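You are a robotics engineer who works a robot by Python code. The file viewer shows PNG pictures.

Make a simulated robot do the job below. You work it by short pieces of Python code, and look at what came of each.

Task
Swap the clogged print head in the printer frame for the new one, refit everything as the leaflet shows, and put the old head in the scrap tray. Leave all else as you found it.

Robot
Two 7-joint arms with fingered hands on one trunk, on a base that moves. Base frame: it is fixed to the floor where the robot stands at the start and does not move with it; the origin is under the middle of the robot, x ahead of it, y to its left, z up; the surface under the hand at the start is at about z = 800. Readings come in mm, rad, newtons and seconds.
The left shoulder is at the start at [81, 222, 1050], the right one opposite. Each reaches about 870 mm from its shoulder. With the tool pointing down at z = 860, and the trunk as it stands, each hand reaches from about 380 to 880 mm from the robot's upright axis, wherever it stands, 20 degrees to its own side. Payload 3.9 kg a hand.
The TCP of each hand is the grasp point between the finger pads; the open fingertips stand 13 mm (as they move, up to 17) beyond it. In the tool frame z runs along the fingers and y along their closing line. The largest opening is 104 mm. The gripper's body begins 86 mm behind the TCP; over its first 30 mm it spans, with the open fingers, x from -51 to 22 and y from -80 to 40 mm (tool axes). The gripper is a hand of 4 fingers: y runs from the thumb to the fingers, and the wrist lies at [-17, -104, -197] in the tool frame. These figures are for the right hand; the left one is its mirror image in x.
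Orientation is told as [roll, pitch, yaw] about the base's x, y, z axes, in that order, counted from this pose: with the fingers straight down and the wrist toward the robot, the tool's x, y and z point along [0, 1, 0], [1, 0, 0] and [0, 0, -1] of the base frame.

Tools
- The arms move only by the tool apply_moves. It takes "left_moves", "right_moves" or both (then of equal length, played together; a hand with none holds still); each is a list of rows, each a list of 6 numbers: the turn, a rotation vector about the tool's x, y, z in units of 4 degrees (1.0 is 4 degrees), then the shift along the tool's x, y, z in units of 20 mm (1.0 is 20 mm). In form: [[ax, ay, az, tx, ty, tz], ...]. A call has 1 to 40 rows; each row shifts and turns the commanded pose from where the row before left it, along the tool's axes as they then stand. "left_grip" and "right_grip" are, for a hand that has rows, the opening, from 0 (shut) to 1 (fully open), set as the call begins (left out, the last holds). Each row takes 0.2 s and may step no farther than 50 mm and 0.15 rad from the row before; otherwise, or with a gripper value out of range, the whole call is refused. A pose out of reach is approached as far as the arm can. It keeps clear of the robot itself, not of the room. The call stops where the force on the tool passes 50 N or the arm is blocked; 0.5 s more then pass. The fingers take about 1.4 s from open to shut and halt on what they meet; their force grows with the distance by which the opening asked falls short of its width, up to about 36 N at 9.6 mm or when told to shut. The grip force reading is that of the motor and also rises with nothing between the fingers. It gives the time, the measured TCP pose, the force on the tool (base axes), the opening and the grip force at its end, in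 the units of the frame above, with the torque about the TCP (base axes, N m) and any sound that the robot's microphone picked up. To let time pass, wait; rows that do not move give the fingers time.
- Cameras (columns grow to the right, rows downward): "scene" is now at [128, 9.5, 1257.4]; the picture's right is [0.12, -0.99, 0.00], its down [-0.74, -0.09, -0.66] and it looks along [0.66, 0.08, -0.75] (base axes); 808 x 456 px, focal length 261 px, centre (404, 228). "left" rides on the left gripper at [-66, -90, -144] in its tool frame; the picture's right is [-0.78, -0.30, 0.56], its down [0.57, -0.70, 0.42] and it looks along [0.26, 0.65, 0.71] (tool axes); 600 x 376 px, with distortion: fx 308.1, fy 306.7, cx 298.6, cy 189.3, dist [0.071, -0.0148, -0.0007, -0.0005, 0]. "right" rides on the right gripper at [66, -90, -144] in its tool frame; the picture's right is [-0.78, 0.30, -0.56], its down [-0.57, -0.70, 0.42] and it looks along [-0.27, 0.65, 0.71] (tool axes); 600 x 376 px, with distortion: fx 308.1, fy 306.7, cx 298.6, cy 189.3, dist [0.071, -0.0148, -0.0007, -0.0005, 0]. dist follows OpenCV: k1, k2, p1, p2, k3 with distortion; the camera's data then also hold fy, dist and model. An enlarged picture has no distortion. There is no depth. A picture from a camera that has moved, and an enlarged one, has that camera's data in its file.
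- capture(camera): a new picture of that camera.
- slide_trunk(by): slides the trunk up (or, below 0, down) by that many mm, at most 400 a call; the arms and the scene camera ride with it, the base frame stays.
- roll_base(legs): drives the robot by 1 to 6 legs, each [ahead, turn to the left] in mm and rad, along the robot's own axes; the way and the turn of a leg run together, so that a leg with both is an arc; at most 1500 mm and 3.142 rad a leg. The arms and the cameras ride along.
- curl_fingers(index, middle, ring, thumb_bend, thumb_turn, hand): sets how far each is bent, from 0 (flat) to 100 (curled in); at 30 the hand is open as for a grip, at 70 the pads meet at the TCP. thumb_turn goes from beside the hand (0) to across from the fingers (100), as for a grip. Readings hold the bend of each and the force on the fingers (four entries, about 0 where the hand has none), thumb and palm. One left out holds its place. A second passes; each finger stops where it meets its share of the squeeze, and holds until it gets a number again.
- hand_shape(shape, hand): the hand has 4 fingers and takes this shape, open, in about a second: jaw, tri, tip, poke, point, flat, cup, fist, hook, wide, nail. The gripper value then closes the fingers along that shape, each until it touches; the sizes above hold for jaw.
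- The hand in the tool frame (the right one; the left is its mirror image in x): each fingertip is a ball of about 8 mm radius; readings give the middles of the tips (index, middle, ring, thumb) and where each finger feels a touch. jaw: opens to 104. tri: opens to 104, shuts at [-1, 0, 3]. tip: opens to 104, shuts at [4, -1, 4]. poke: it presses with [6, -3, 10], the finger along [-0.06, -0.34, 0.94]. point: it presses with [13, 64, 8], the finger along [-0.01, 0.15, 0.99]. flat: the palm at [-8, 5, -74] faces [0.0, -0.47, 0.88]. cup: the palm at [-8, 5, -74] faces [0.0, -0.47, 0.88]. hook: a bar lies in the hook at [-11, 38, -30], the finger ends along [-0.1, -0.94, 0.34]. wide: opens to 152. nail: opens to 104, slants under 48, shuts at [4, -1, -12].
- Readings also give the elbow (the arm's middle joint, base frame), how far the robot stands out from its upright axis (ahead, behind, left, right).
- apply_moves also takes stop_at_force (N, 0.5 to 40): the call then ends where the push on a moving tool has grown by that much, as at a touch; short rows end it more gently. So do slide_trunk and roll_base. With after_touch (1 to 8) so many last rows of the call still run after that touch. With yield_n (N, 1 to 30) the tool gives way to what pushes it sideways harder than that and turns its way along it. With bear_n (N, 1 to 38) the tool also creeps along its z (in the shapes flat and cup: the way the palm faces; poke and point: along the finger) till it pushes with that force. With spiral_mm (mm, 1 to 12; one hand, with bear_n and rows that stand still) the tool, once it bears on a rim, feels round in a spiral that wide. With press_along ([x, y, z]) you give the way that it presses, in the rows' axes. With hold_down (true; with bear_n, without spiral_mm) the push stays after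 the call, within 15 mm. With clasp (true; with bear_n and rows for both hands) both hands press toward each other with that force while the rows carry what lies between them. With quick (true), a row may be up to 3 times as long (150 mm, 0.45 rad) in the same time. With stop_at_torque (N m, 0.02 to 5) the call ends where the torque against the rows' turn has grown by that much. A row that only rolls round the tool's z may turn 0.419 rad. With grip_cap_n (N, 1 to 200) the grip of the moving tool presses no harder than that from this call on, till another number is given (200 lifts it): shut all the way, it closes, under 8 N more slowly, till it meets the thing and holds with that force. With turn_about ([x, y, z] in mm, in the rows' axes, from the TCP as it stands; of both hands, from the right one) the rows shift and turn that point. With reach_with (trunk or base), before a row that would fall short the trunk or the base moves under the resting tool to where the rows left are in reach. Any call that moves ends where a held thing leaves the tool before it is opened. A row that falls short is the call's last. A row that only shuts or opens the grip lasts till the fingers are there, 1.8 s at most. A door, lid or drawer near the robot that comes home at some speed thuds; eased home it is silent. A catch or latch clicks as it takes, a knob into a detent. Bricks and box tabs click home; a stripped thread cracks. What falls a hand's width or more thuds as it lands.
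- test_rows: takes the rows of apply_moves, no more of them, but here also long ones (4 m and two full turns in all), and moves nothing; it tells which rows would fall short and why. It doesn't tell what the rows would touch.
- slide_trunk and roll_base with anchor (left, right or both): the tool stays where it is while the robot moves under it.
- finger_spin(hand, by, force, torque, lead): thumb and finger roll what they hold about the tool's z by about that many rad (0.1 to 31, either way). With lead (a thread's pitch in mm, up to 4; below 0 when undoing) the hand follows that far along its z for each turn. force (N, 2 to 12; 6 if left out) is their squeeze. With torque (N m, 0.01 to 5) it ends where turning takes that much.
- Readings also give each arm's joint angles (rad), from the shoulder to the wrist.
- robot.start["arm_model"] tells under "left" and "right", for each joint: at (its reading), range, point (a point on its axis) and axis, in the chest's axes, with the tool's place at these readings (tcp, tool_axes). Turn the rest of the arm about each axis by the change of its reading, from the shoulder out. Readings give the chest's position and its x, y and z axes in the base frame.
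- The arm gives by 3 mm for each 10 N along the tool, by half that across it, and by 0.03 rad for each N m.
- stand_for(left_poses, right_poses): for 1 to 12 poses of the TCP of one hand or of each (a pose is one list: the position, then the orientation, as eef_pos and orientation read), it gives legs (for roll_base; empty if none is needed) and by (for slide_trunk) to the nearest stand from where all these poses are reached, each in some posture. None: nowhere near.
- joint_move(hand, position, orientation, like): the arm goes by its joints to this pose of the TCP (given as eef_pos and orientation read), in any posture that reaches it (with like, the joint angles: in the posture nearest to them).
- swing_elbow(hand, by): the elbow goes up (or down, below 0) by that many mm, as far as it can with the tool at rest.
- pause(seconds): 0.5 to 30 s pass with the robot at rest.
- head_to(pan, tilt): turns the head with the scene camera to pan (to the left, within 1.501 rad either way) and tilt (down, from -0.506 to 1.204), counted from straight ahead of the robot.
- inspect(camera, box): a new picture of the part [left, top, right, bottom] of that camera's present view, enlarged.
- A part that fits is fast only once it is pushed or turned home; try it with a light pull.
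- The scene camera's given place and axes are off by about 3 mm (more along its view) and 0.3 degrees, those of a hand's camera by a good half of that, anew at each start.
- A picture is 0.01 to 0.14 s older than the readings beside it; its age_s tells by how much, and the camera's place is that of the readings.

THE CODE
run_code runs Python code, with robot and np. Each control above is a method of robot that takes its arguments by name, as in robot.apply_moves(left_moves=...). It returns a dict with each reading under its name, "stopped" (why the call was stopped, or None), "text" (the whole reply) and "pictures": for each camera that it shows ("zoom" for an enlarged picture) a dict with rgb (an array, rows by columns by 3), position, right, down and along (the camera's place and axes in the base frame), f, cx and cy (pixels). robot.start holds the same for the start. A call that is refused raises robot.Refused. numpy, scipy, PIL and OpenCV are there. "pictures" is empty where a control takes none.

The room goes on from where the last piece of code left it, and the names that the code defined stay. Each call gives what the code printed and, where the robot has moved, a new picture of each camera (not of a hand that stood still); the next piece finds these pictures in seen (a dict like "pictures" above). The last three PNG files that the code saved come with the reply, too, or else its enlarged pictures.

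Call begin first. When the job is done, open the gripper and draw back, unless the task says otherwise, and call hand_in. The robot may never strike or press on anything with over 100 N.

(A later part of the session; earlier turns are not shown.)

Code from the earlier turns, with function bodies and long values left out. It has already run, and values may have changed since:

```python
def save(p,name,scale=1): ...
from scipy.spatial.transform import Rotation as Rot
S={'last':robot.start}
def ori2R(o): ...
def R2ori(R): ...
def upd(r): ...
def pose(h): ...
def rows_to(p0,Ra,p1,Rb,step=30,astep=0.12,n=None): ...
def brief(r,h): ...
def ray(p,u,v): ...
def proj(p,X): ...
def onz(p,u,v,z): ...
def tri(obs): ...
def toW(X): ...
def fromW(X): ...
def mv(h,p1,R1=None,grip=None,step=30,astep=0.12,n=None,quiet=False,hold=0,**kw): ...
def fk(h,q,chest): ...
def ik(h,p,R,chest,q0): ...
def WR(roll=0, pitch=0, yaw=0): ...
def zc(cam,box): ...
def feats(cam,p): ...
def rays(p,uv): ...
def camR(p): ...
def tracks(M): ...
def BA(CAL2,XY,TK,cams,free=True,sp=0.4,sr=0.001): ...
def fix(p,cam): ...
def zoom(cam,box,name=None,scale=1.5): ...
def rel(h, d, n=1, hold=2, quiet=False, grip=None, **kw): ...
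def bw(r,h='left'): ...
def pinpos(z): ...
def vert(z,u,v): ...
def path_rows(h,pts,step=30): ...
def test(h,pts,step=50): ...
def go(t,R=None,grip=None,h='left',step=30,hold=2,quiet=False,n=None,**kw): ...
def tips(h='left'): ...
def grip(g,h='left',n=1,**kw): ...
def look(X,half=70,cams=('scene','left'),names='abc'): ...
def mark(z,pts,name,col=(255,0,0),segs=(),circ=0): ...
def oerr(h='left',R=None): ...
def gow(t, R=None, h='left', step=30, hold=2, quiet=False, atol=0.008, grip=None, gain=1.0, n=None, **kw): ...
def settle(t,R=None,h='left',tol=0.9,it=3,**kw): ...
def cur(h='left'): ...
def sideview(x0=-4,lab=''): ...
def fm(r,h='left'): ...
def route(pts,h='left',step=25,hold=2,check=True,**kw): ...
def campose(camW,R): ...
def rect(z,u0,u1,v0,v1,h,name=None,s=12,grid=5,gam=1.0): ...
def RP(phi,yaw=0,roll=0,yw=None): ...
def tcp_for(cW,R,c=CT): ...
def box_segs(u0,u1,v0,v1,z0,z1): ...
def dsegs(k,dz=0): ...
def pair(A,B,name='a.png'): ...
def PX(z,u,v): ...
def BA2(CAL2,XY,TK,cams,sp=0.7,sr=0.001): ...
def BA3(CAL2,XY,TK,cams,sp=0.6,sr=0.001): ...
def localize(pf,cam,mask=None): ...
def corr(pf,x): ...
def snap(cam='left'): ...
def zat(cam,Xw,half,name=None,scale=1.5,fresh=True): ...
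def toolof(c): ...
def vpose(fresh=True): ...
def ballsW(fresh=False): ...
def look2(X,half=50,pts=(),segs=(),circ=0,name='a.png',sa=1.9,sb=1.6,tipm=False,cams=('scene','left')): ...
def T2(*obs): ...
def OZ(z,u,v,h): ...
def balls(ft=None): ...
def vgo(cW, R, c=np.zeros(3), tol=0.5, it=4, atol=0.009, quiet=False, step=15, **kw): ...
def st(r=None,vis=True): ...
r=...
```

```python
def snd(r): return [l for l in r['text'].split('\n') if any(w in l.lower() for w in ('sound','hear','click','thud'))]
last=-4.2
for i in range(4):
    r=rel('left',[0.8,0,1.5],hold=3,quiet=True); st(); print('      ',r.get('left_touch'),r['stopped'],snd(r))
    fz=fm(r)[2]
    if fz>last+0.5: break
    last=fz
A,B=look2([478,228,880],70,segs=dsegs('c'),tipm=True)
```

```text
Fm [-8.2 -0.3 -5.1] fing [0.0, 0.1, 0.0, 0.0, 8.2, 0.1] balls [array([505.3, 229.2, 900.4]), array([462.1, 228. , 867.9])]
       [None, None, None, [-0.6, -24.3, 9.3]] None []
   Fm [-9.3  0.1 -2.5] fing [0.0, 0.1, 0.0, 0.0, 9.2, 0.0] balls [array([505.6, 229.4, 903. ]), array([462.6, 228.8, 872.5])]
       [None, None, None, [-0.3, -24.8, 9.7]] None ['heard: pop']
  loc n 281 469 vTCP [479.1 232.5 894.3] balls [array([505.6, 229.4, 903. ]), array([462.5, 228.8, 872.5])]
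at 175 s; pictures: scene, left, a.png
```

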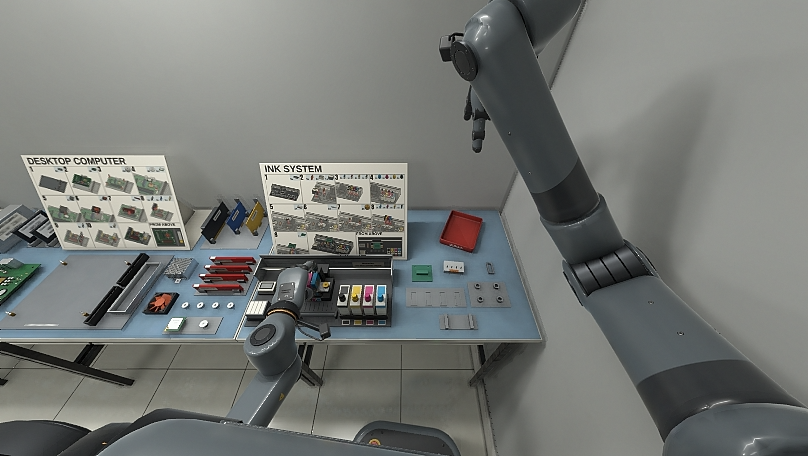

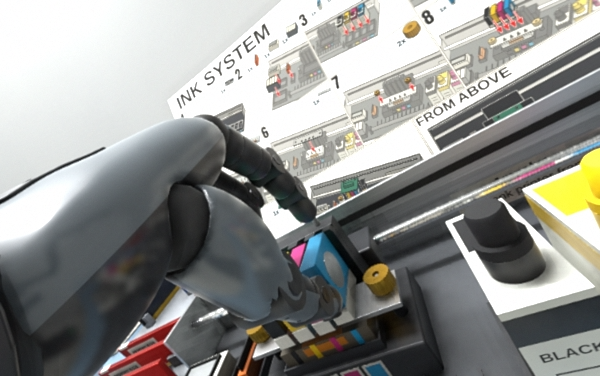

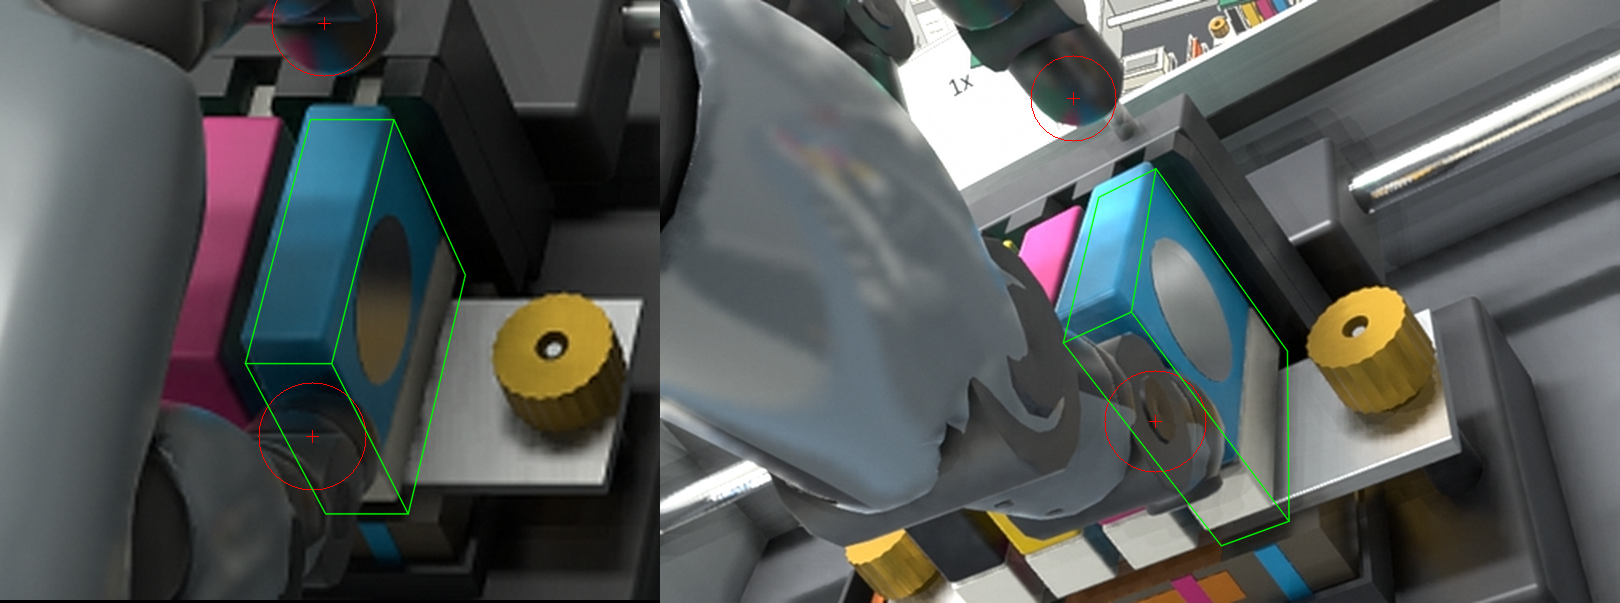

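```python
def cb(fresh=False):
    p,R=vpose(fresh); ft=np.array(S['last']['left_fingertips']); return toW(p+R@ft[0]),toW(p+R@ft[3])
def turn(dphi,dW=(0,0,0),c=None,n=3,hold=3,**kw):
    # pitch down by dphi (about the work frame's v) around the tool point c, and shift that point by dW
    p,R=pose('left'); c=np.array(S['last']['left_fingertips'][3]) if c is None else np.array(c)
    R1=Rot.from_rotvec(fromW([0,dphi,0])).as_matrix()@R; rows=[]; pp,RR=p,R
    for i in range(1,n+1):
        Ri=Rot.from_rotvec(fromW([0,dphi*i/n,0])).as_matrix()@R; pi=p+R@c+fromW(dW)*i/n-Ri@c
        rows+=rows_to(pp,RR,pi,Ri,n=1); pp,RR=pi,Ri
    return upd(robot.apply_moves(left_moves=rows+[[0]*6]*hold,**kw))
def st(r=None,vis=True):
    r=r or S['last']; s='   Fm %s fing %s bend %s'%(fm(r).round(1),[r['left_finger forces'][k] for k in (0,4)],[r['left_bend'][k] for k in (0,3)])
    if vis: s+=' idx %s th %s'%tuple(b.round(1) for b in cb(True))
    print(s,r['stopped'] or '',snd(r) or '')
st()
r=upd(robot.curl_fingers(index=58,hand='left')); st()
r=turn(0.11,[0,0,3]); st()
A,B=look2([478,228,884],70,segs=dsegs('c',5),tipm=True)
```

```text
Fm [-9.3  0.1 -2.5] fing [0.0, 9.2] bend [55.0, 65.0] idx [504.  227.9 907.1] th [459.3 229.4 875.4]  ['heard: pop']
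   Fm [-9.  -0.3 -2.2] fing [0.1, 8.8] bend [57.0, 65.0] idx [502.5 227.5 906.1] th [459.2 229.4 875.4]  
   Fm [-9.1 -0.1 -3. ] fing [0.0, 9.0] bend [57.0, 66.0] idx [506.  227.8 904.6] th [458.8 228.2 877.2]  
  loc n 273 476 vTCP [481.6 232.6 895.2] balls [array([507.3, 229.1, 900.2]), array([461.8, 227.5, 874. ])]
at 177 s; pictures: scene, left, a.png
```

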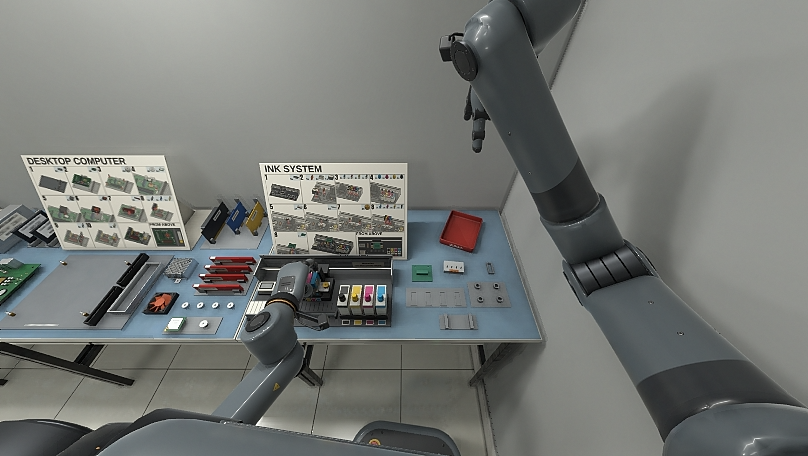

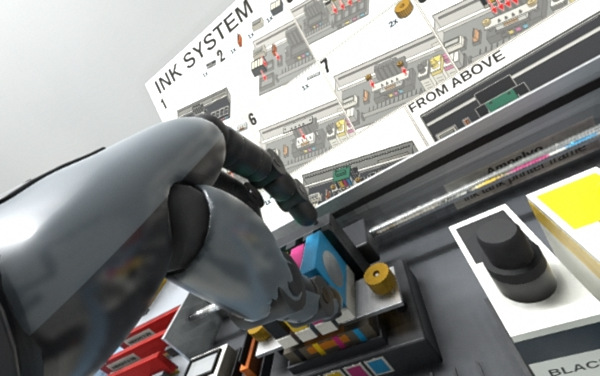

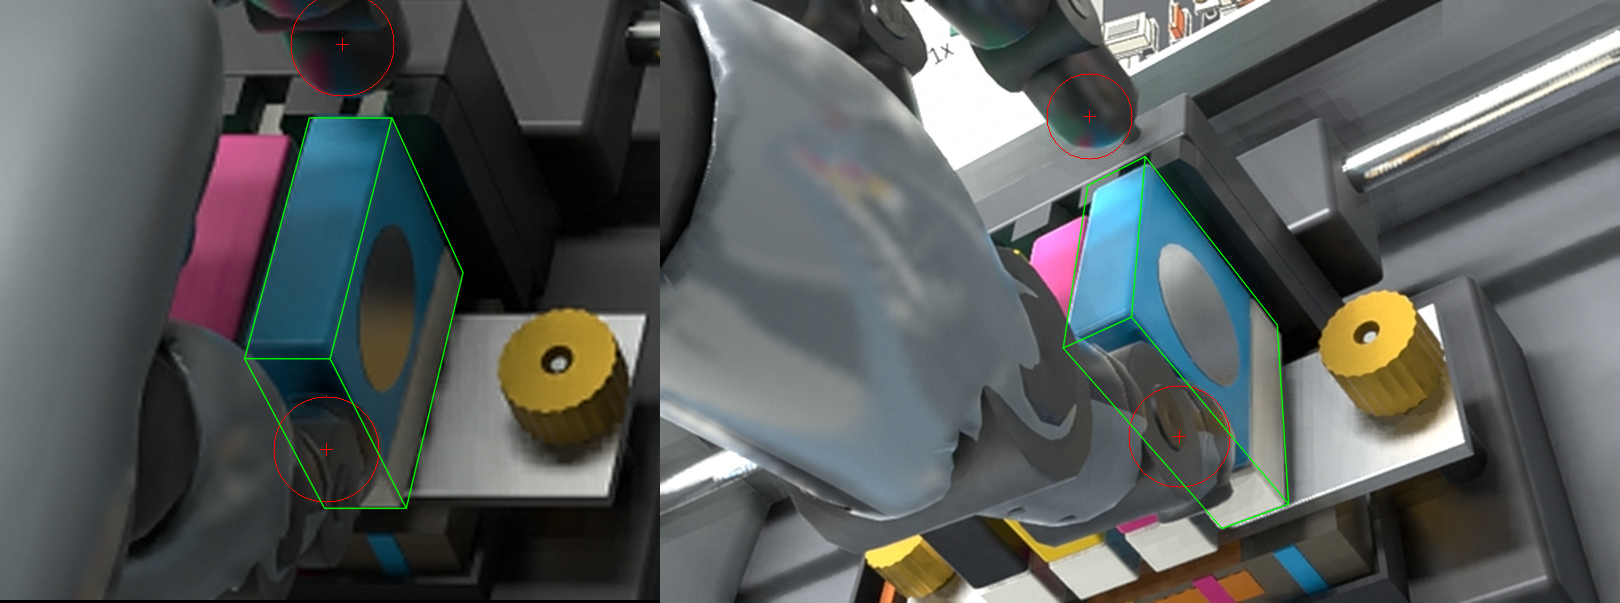

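```python
print(T2((A,391,119),(B,1147,163)),T2((A,330,344),(B,1131,310)))
r=upd(robot.curl_fingers(index=60,hand='left')); st()
r=turn(0.06,[0,0,4]); st()
A,B=look2([478,228,884],70,segs=dsegs('c',6),tipm=True)
```

```text
(array([501.27, 223.55, 891.21]), [0.06, 0.06]) (array([467.  , 223.6 , 892.07]), [0.01, 0.01])
   Fm [-8.9 -0.4 -2.9] fing [0.0, 8.7] bend [60.0, 66.0] idx [503.1 227.  902.6] th [460.2 228.9 876.5]  
   Fm [-9.4 -0.2 -1.5] fing [0.1, 8.8] bend [60.0, 66.0] idx [504.1 226.8 903.6] th [459.1 228.2 881. ]  
  loc n 269 452 vTCP [482.2 232.6 897.8] balls [array([505. , 228.2, 899.3]), array([461.9, 227.6, 877.7])]
at 179 s; pictures: scene, left, a.png
```

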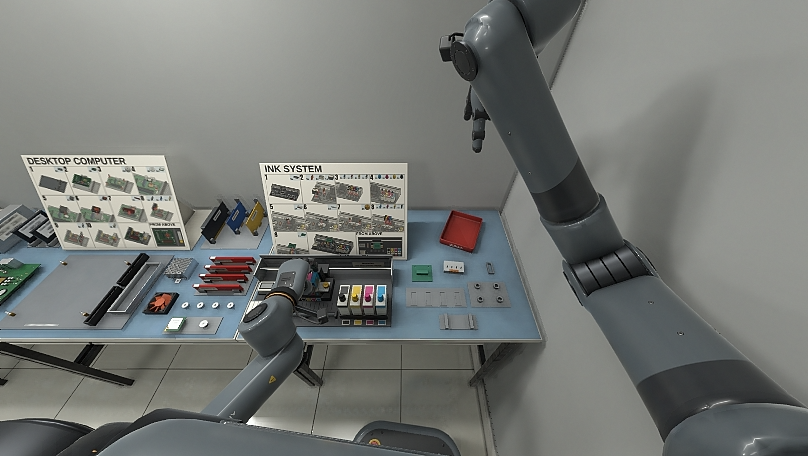

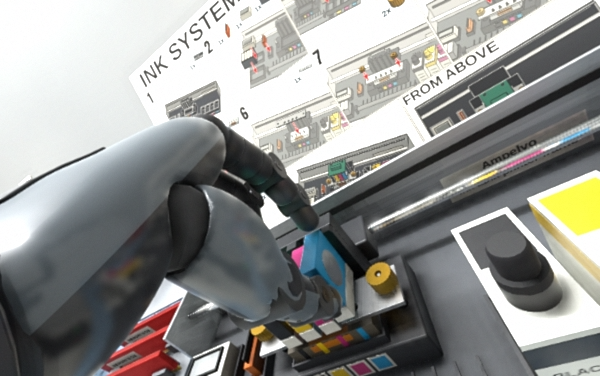

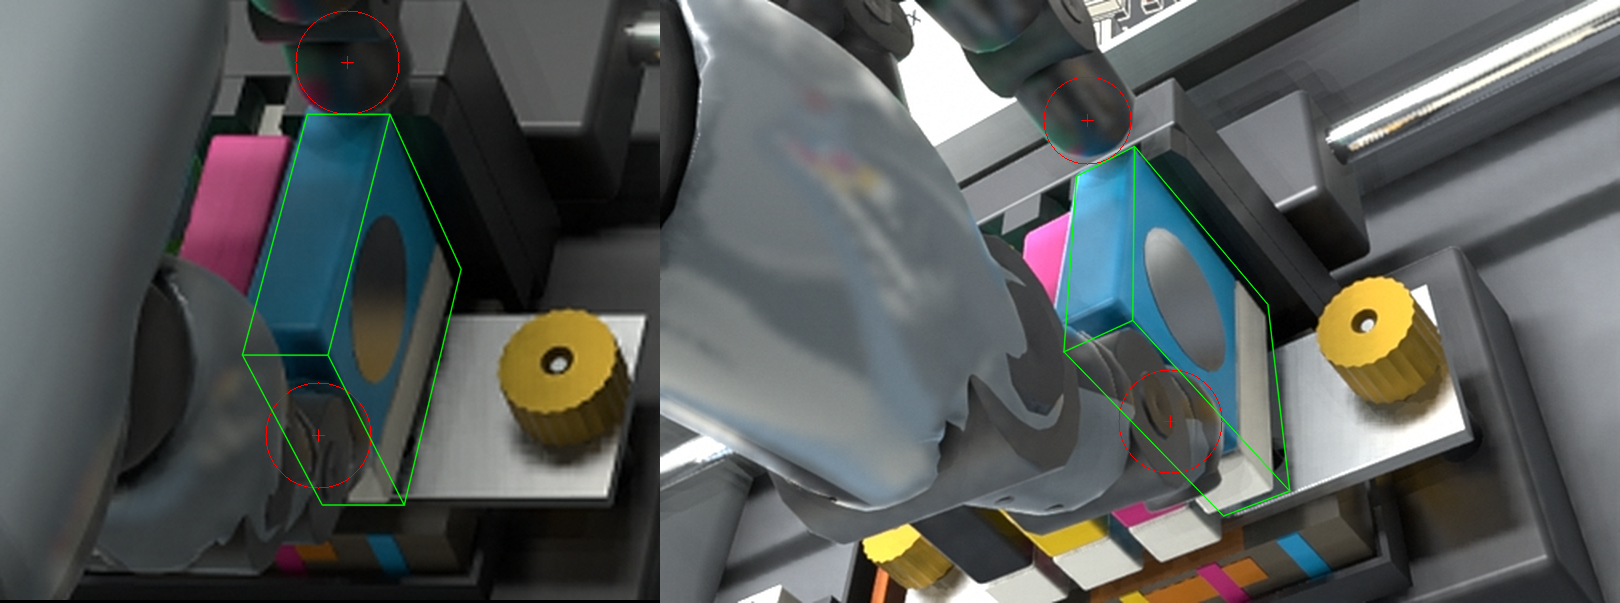

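```python
print(T2((A,389,110),(B,1135,148)),T2((A,321,324),(B,1120,297)))
r=turn(0.055,[0,0,0.3]); st()
r=turn(0.05,[0,0,0.3]); st(); print(r['left_touch'])
A,B=look2([478,228,884],70,segs=dsegs('c',6),tipm=True)
```

```text
(array([501.86, 223.55, 892.62]), [0.02, 0.02]) (array([468.31, 224.2 , 895.  ]), [0.08, 0.08])
   Fm [-8.8 -0.4 -1.2] fing [0.2, 8.5] bend [60.0, 66.0] idx [505.2 226.3 901.7] th [459.1 227.6 881.5]  
   Fm [-8.7 -0.1 -0.8] fing [0.6, 8.9] bend [60.0, 66.0] idx [506.  226.3 900.9] th [459.  227.6 882.8]  
[[-7.8, 16.0, 9.2], None, None, [0.6, -22.9, 8.1]]
  loc n 289 482 vTCP [483.7 232.1 897.2] balls [array([506.5, 227.7, 896.4]), array([461.5, 226.9, 879.2])]
at 182 s; pictures: scene, left, a.png
```

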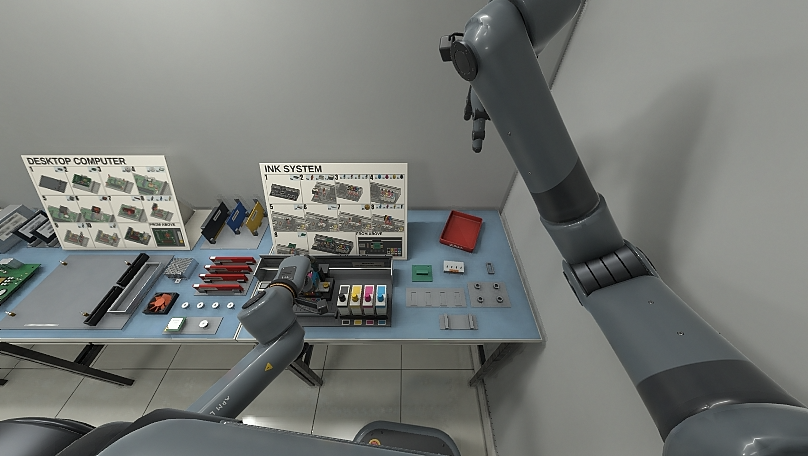

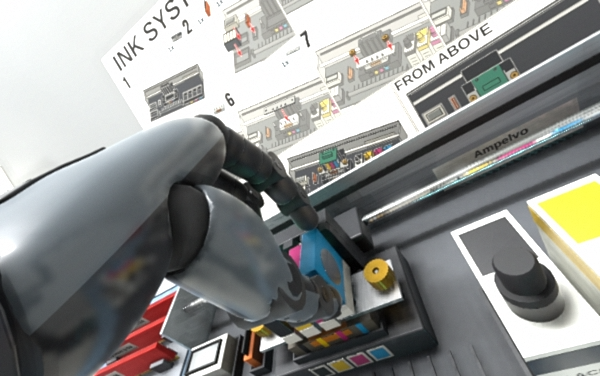

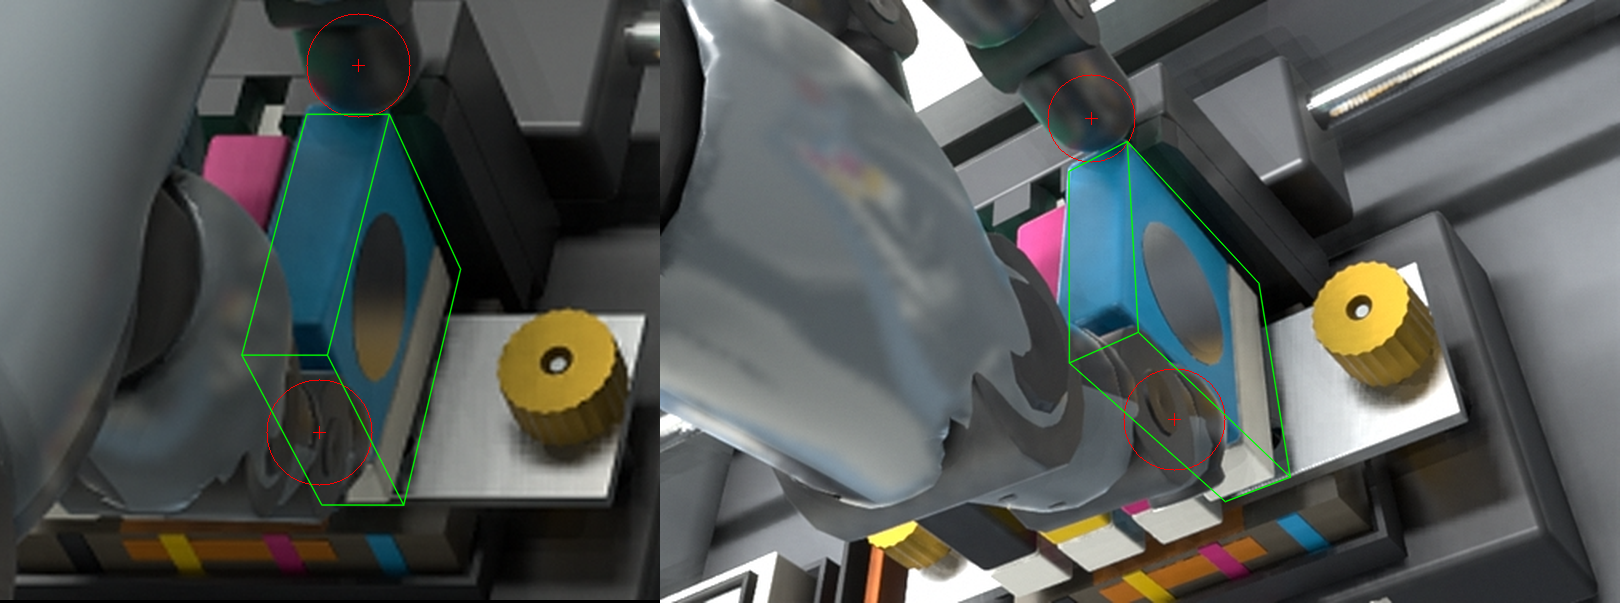

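```python
def tw(r=None):
    r=r or S['last']; p,R=vpose(False); out=[]
    for k in (0,3):
        t=r.get('left_touch',[None]*4)[k]
        if t is not None:
            d=toW(R@(np.array(t)-r['left_fingertips'][k])); out.append((k,toW(p+R@np.array(t)).round(1),'ang %.0f'%np.degrees(np.arctan2(-d[2],abs(d[0]))),'side %.1f'%d[1]))
    print('     touch',out)
def upd(r):
    if 'left_eef_pos' in r:
        d=dict(r); S['last']=d
    return r
r=upd(robot.curl_fingers(index=58,hand='left')); st(); tw()
r=turn(0.045,[0,0.7,0.3]); st(); tw()
r=turn(0.03,[0,0,0.3]); st(); tw()
A,B=look2([485,228,888],60,segs=dsegs('c',6),tipm=True)
```

```text
Fm [-5.   0.3  0.1] fing [1.6, 2.4] bend [58.0, 65.0] idx [511.2 226.4 901.1] th [458.  228.5 881.3]  
     touch [(0, array([515.8, 229.9, 894. ]), 'ang 57', 'side 3.5'), (3, array([465.1, 228.4, 880.6]), 'ang 6', 'side -0.2')]
   Fm [-3.7 -0.3  0.5] fing [1.5, 2.0] bend [59.0, 65.0] idx [509.8 226.3 899.6] th [458.1 229.1 881.3]  
     touch [(0, array([514.3, 229.6, 895.5]), 'ang 42', 'side 3.2'), (3, array([466.6, 229.6, 880.8]), 'ang 3', 'side 0.5')]
   Fm [-4.9 -0.1  1.2] fing [5.3, 1.3] bend [59.0, 65.0] idx [509.9 225.6 899.6] th [458.7 229.2 882.7]  
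     touch [(0, array([514.8, 229.4, 895.3]), 'ang 42', 'side 3.8'), (3, array([466. , 228. , 882.3]), 'ang 4', 'side -1.2')]
  loc n 278 483 vTCP [486.4 231.9 896.8] balls [array([510.1, 227. , 895.2]), array([460.9, 228.5, 879. ])]
at 186 s; pictures: scene, left, a.png
```

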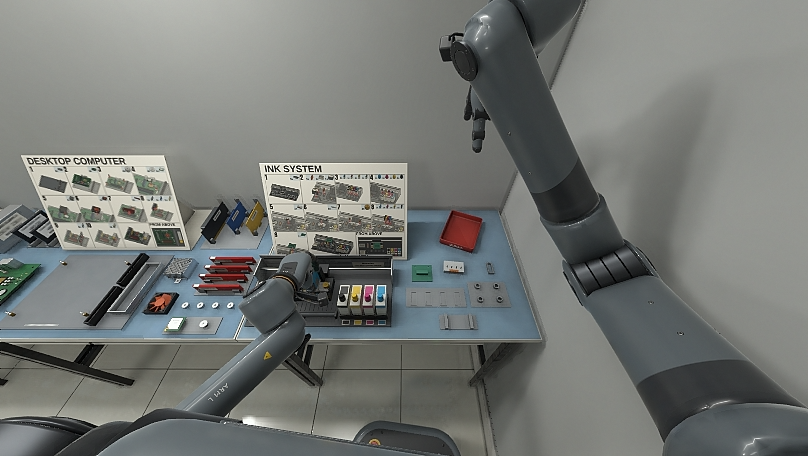

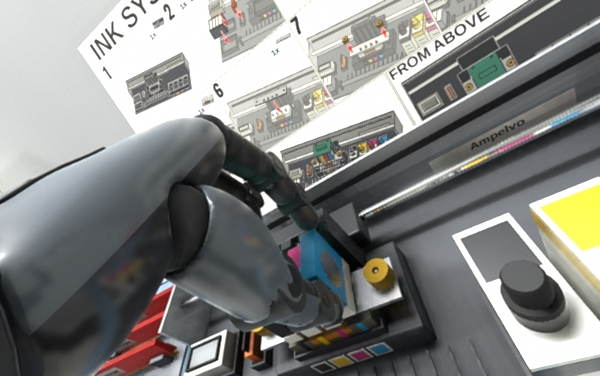

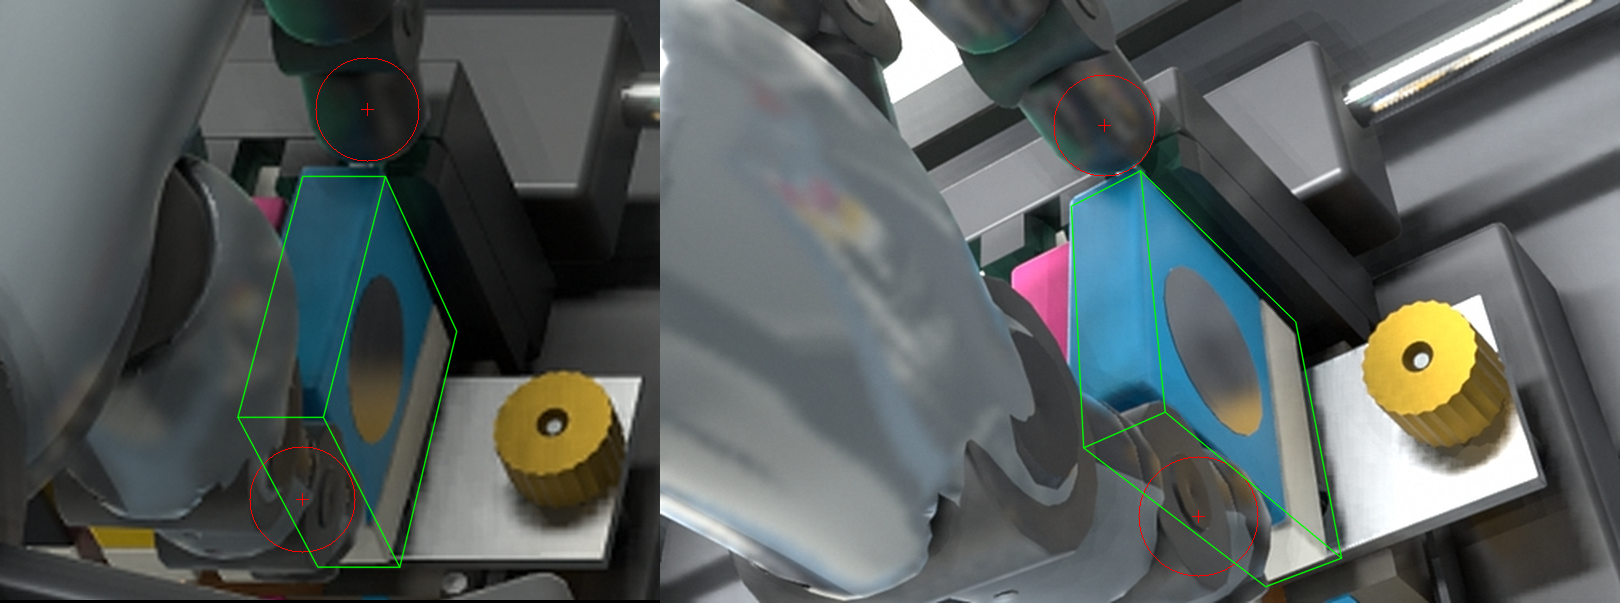

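```python
r=upd(robot.apply_moves(left_moves=[[0]*6],grip_cap_n=6))
r=upd(robot.curl_fingers(index=72,thumb_bend=72,hand='left')); r=upd(robot.pause(seconds=0.7)); st(); tw()
A,B=look2([485,228,888],60,segs=dsegs('c',6),tipm=True)
```

```text
Fm [-3.8  0.1 -0.1] fing [1.5, 4.3] bend [61.0, 36.0] idx [508.4 225.9 897.5] th [459.5 229.4 882.1]  
     touch [(0, array([507.1, 228.1, 894.7]), 'ang 65', 'side 2.2'), (3, array([465.3, 229.2, 882.5]), 'ang -4', 'side -0.2')]
  loc n 277 476 vTCP [487.2 232.1 896.1] balls [array([508.6, 227.3, 893.1]), array([461.7, 228.8, 878.3])]
at 188 s; pictures: scene, a.png
```

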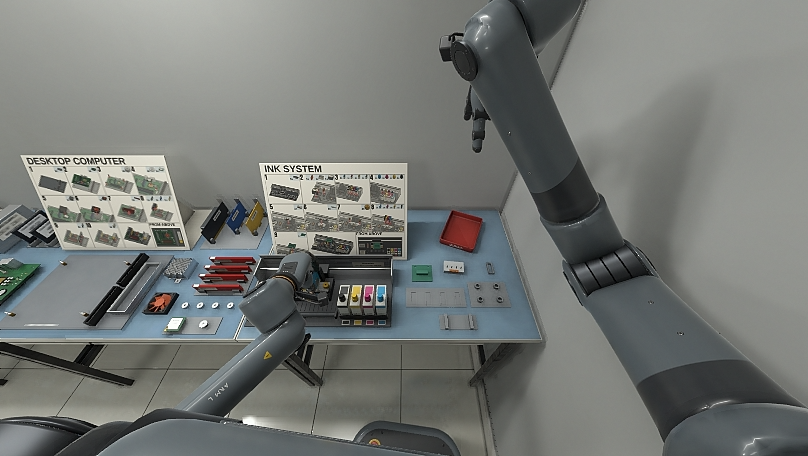

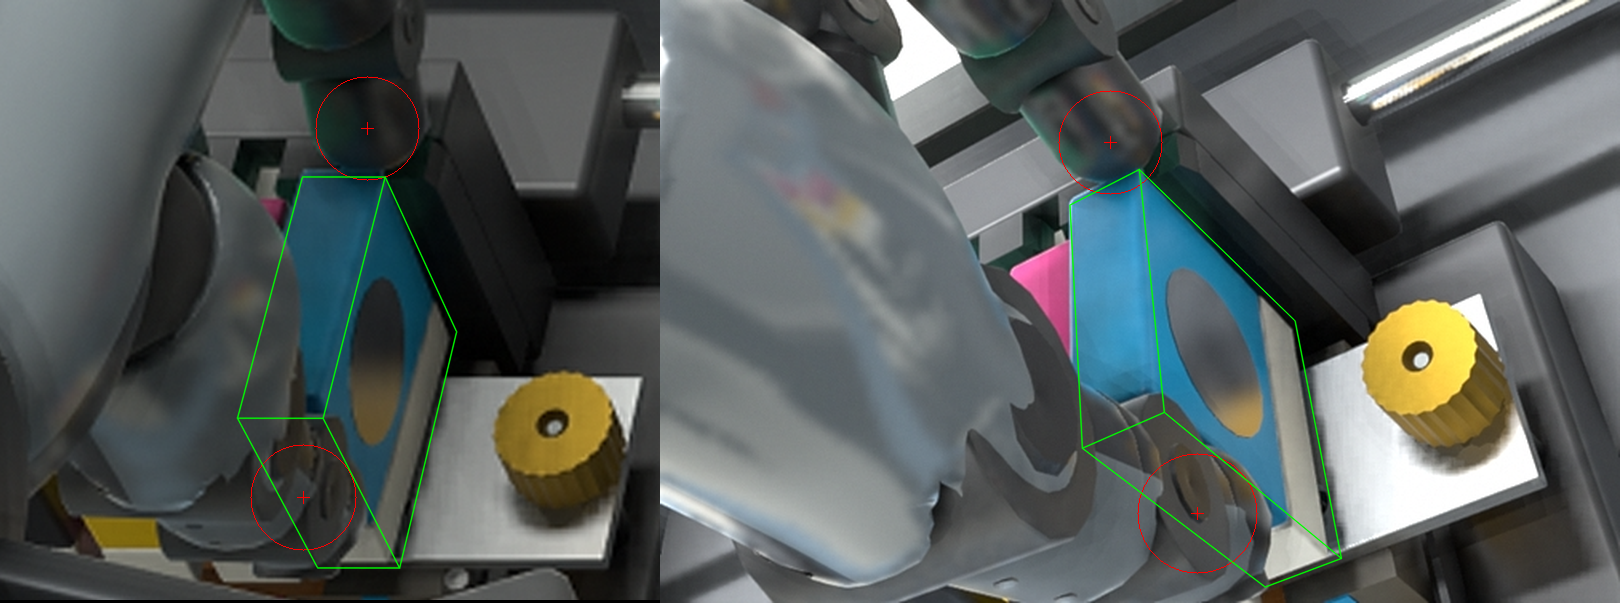

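```python
r=upd(robot.apply_moves(left_moves=[[0]*6],grip_cap_n=12))
r=upd(robot.curl_fingers(index=74,thumb_bend=74,hand='left')); r=upd(robot.pause(seconds=0.7)); st(); tw()
for i in range(3):
    f=fm(r)
    if f[0]>-1: break
    r=rel('left',[max(-1.5,f[0]*0.4),0,0],hold=3,quiet=True); st(); tw()
A,B=look2([485,228,888],60,segs=dsegs('c',6),tipm=True)
```

```text
Fm [ 0.2 -0.1  2.2] fing [4.5, 2.6] bend [62.0, 50.0] idx [507.1 226.9 897.4] th [457.2 228.9 885.9]  
     touch [(0, array([506.7, 224.5, 890.9]), 'ang 86', 'side -2.4'), (3, array([464.1, 228.8, 885.7]), 'ang 1', 'side -0.1')]
  loc n 265 473 vTCP [488.4 232.1 896.6] balls [array([507.3, 228.3, 893. ]), array([459.3, 228.2, 882.1])]
at 191 s; pictures: scene, a.png
```

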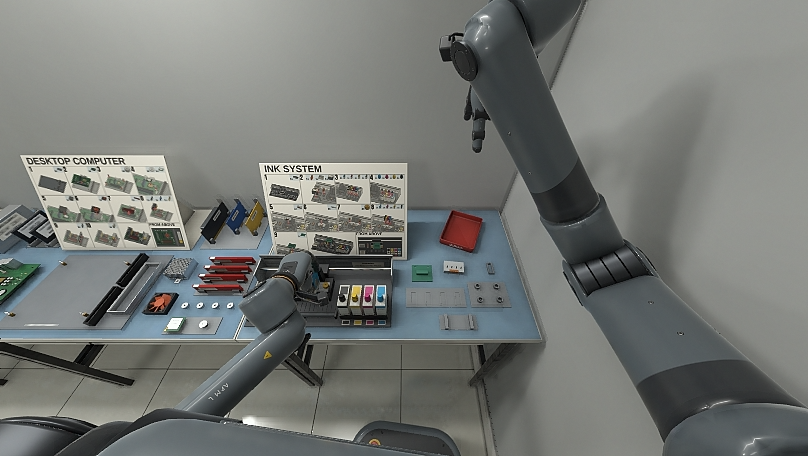

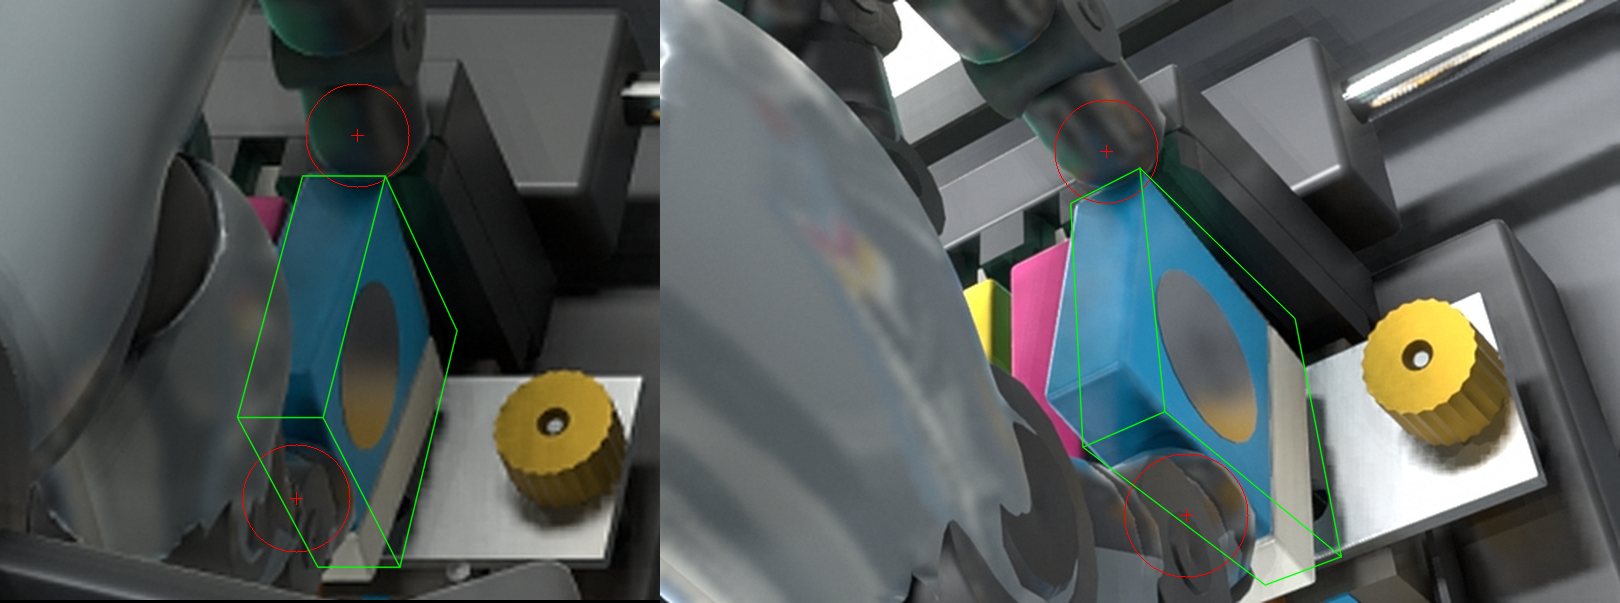

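```python
print(T2((A,384,176),(B,1140,172)),T2((A,309,373),(B,1117,364)),T2((A,371,580),(B,1315,580)))
for i in range(3):
    r=rel('left',[0,0,2],hold=3,quiet=True); st(); tw()
    if r['left_finger forces'][0]<0.8 or r['left_finger forces'][4]<0.8: break
A,B=look2([483,228,884],70,segs=dsegs('c',6),tipm=True)
```

```text
(array([501.23, 223.56, 892.52]), [0.09, 0.09]) (array([465.26, 222.44, 903.46]), [0.15, 0.15]) (array([458.67, 223.52, 861.22]), [0.0, 0.0])
   Fm [-3.5  0.1  0.5] fing [1.4, 4.6] bend [64.0, 50.0] idx [502.1 227.4 898.1] th [458.7 229.2 891.1]  
     touch [(0, array([498.4, 226.7, 891.4]), 'ang 61', 'side -0.7'), (3, array([465.3, 228.7, 889. ]), 'ang 18', 'side -0.5')]
   Fm [-4.7 -0.1  0.4] fing [1.4, 5.2] bend [65.0, 50.0] idx [500.5 227.6 898.1] th [459.  229.  893.2]  
     touch [(0, array([498.2, 228. , 892.2]), 'ang 69', 'side 0.4'), (3, array([464.7, 229.2, 890.6]), 'ang 24', 'side 0.2')]
   Fm [-5.4 -0.3  0.9] fing [1.8, 5.2] bend [65.0, 50.0] idx [499.8 227.  900.4] th [459.6 229.1 895.6]  
     touch [(0, array([496.3, 226.7, 894. ]), 'ang 61', 'side -0.3'), (3, array([465.6, 228.5, 893. ]), 'ang 24', 'side -0.5')]
  loc n 269 489 vTCP [486.6 233.2 902. ] balls [array([499.9, 228.3, 895.9]), array([461.7, 228.4, 891.8])]
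at 194 s; pictures: scene, left, a.png
```

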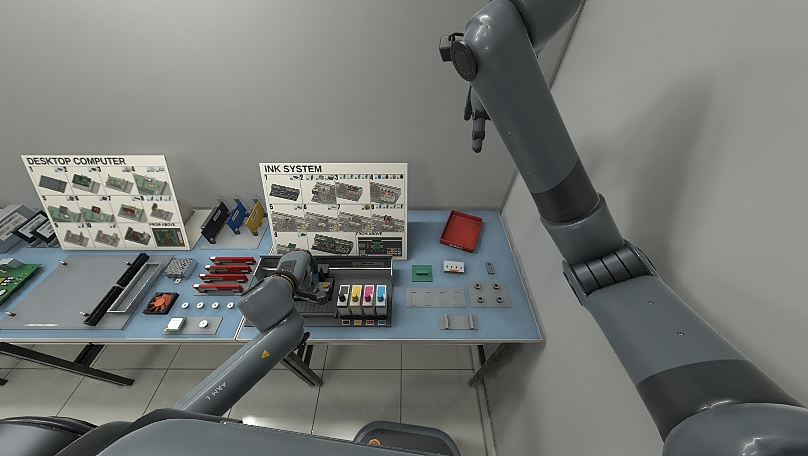

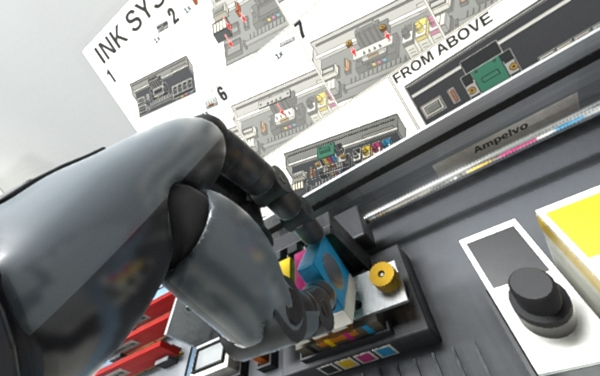

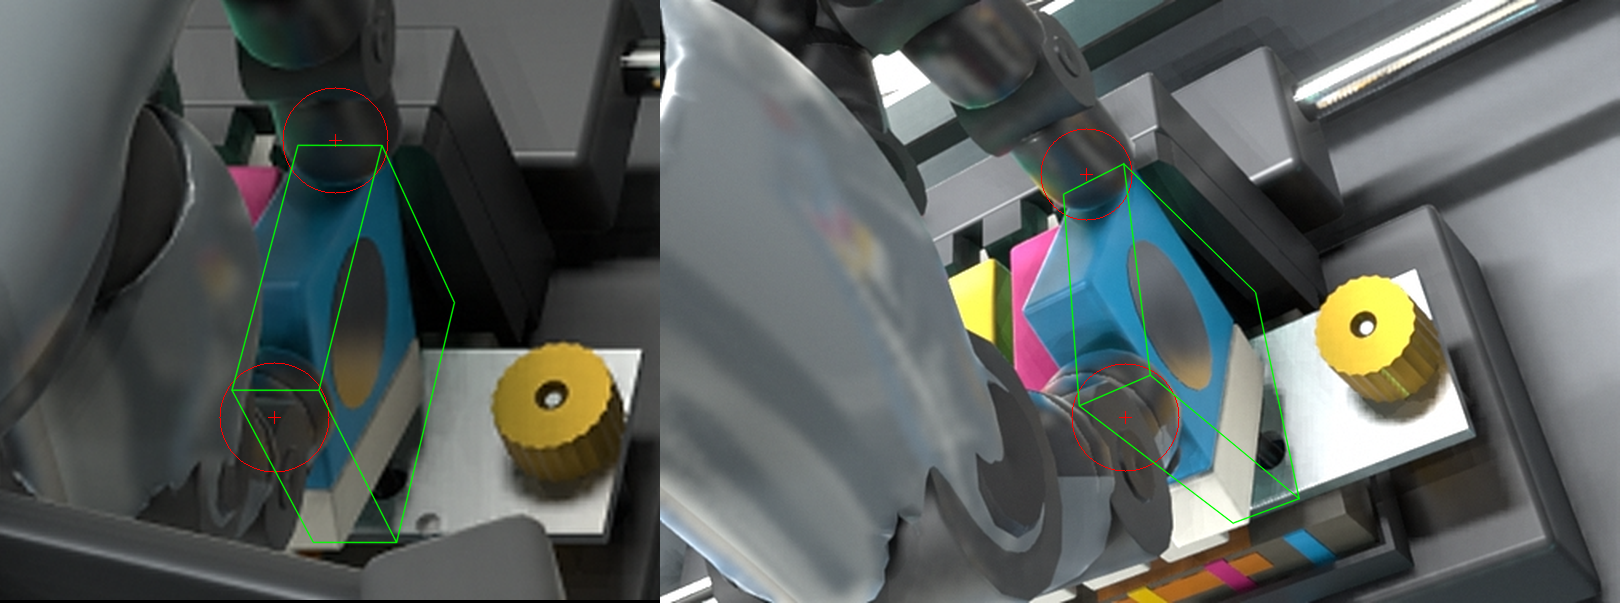

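```python
print(T2((A,301,283),(B,1078,282)),T2((A,333,549),(B,1245,535)),T2((A,420,398),(B,1264,372)))
for i in range(3):
    r=turn(-0.08,[-0.5,0,0.7],c=S['last']['left_fingertips'][0]); st(); tw()
A,B=look2([483,228,880],70,segs=dsegs('c',6),tipm=True)
```

```text
(array([471.23, 223.37, 908.06]), [0.45, 0.45]) (array([454.87, 225.38, 868.68]), [0.69, 0.69]) (array([485.91, 224.31, 853.71]), [0.06, 0.06])
   Fm [-4.6 -0.3  0.8] fing [0.9, 5.4] bend [65.0, 50.0] idx [498.9 226.6 901.1] th [459.9 229.1 894.1]  
     touch [(0, array([496.7, 227.1, 894.4]), 'ang 72', 'side 0.4'), (3, array([465.8, 229. , 891.1]), 'ang 27', 'side -0.1')]
   Fm [-6.   0.2  1.4] fing [0.9, 6.3] bend [66.0, 50.0] idx [496.4 225.9 901.4] th [459.7 228.9 891.4]  
     touch [(0, array([494.1, 226.8, 894.7]), 'ang 71', 'side 0.9'), (3, array([466.3, 228.4, 888.2]), 'ang 27', 'side -0.5')]
   Fm [-7.5 -0.1  1. ] fing [1.6, 7.0] bend [66.0, 50.0] idx [493.  227.  899.5] th [459.  228.7 889.2]  
     touch [(0, array([491.9, 225.9, 892.9]), 'ang 80', 'side -1.1'), (3, array([464.7, 228.3, 884.5]), 'ang 40', 'side -0.4')]
  loc n 274 490 vTCP [483.7 232.3 900.9] balls [array([494.2, 228.4, 895.3]), array([462. , 228.1, 886.1])]
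at 198 s; pictures: scene, left, a.png
```

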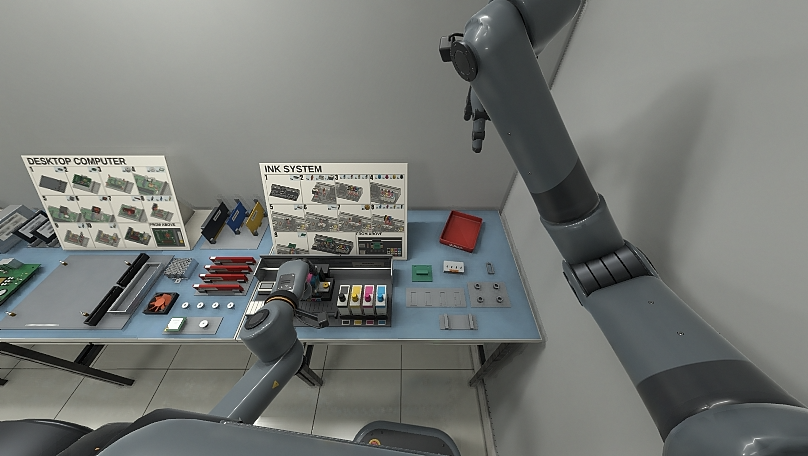

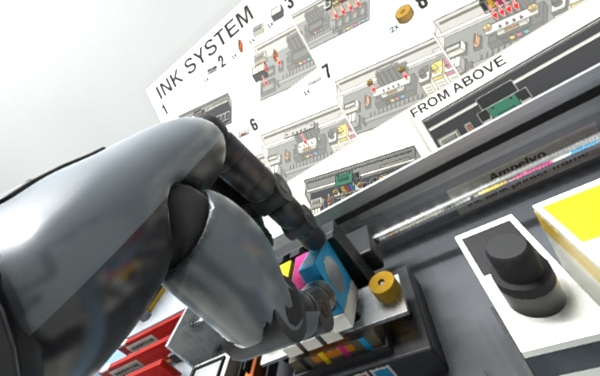

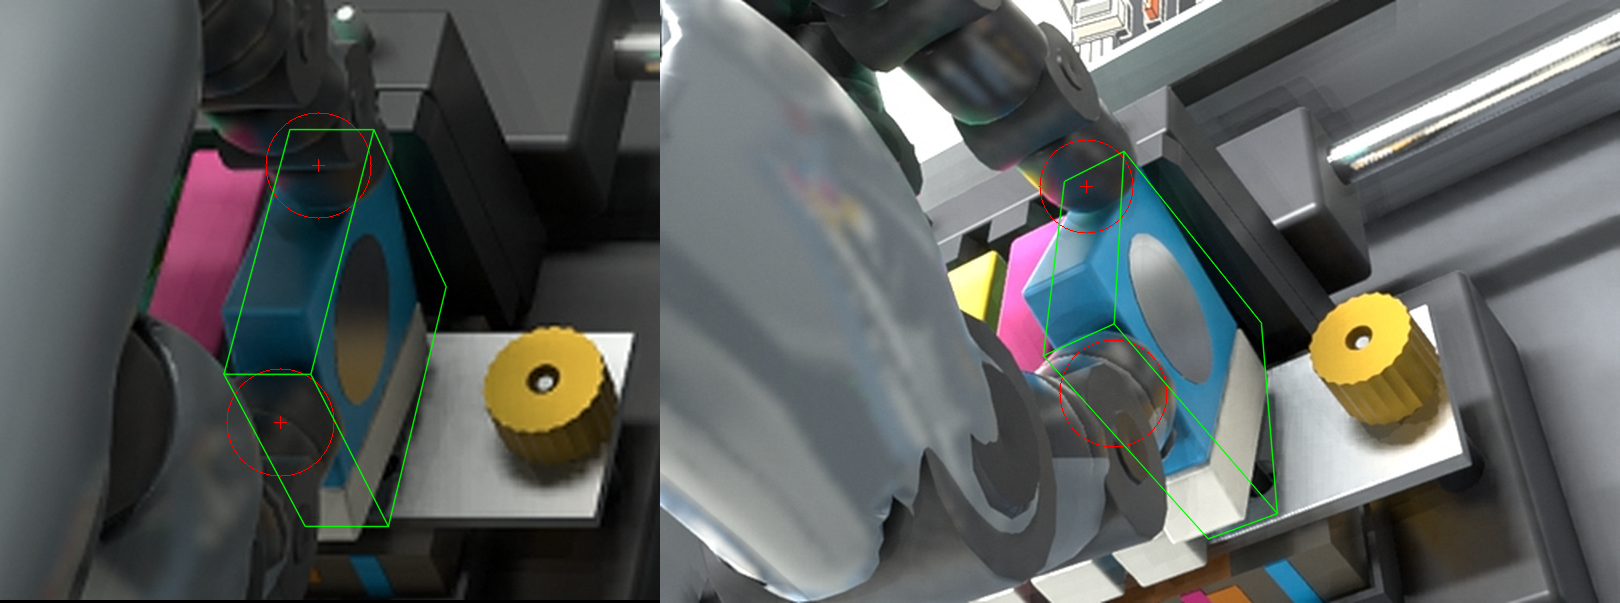

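```python
print(T2((A,308,312),(B,1085,268)),T2((A,358,538),(B,1243,520)),T2((A,427,362),(B,1266,382)))
r=upd(robot.curl_fingers(index=56,hand='left')); r=upd(robot.pause(seconds=0.5)); st(); tw(); print(r['left_fingertips'])
A,B=look2([478,228,875],85,segs=dsegs('c',6),tipm=True)
```

```text
(array([469.89, 223.37, 899.56]), [0.42, 0.42]) (array([458.69, 223.82, 861.4 ]), [0.19, 0.19]) (array([489.82, 223.64, 852.14]), [0.1, 0.1])
   Fm [-4.9 -0.2  1.3] fing [0.0, 5.3] bend [58.0, 50.0] idx [506.  225.8 904.4] th [458.2 229.6 886.9]  
     touch [(3, array([464.9, 228. , 885.8]), 'ang 9', 'side -1.6')]
[[-9.2, 19.3, 7.5], [11.3, -3.1, -45.9], [30.6, -6.9, -54.2], [1.3, -30.1, -0.3]]
  loc n 279 477 vTCP [484.6 232.3 901.1] balls [array([507.2, 227.2, 900.2]), array([461.2, 228.9, 883.7])]
at 200 s; pictures: scene, left, a.png
```

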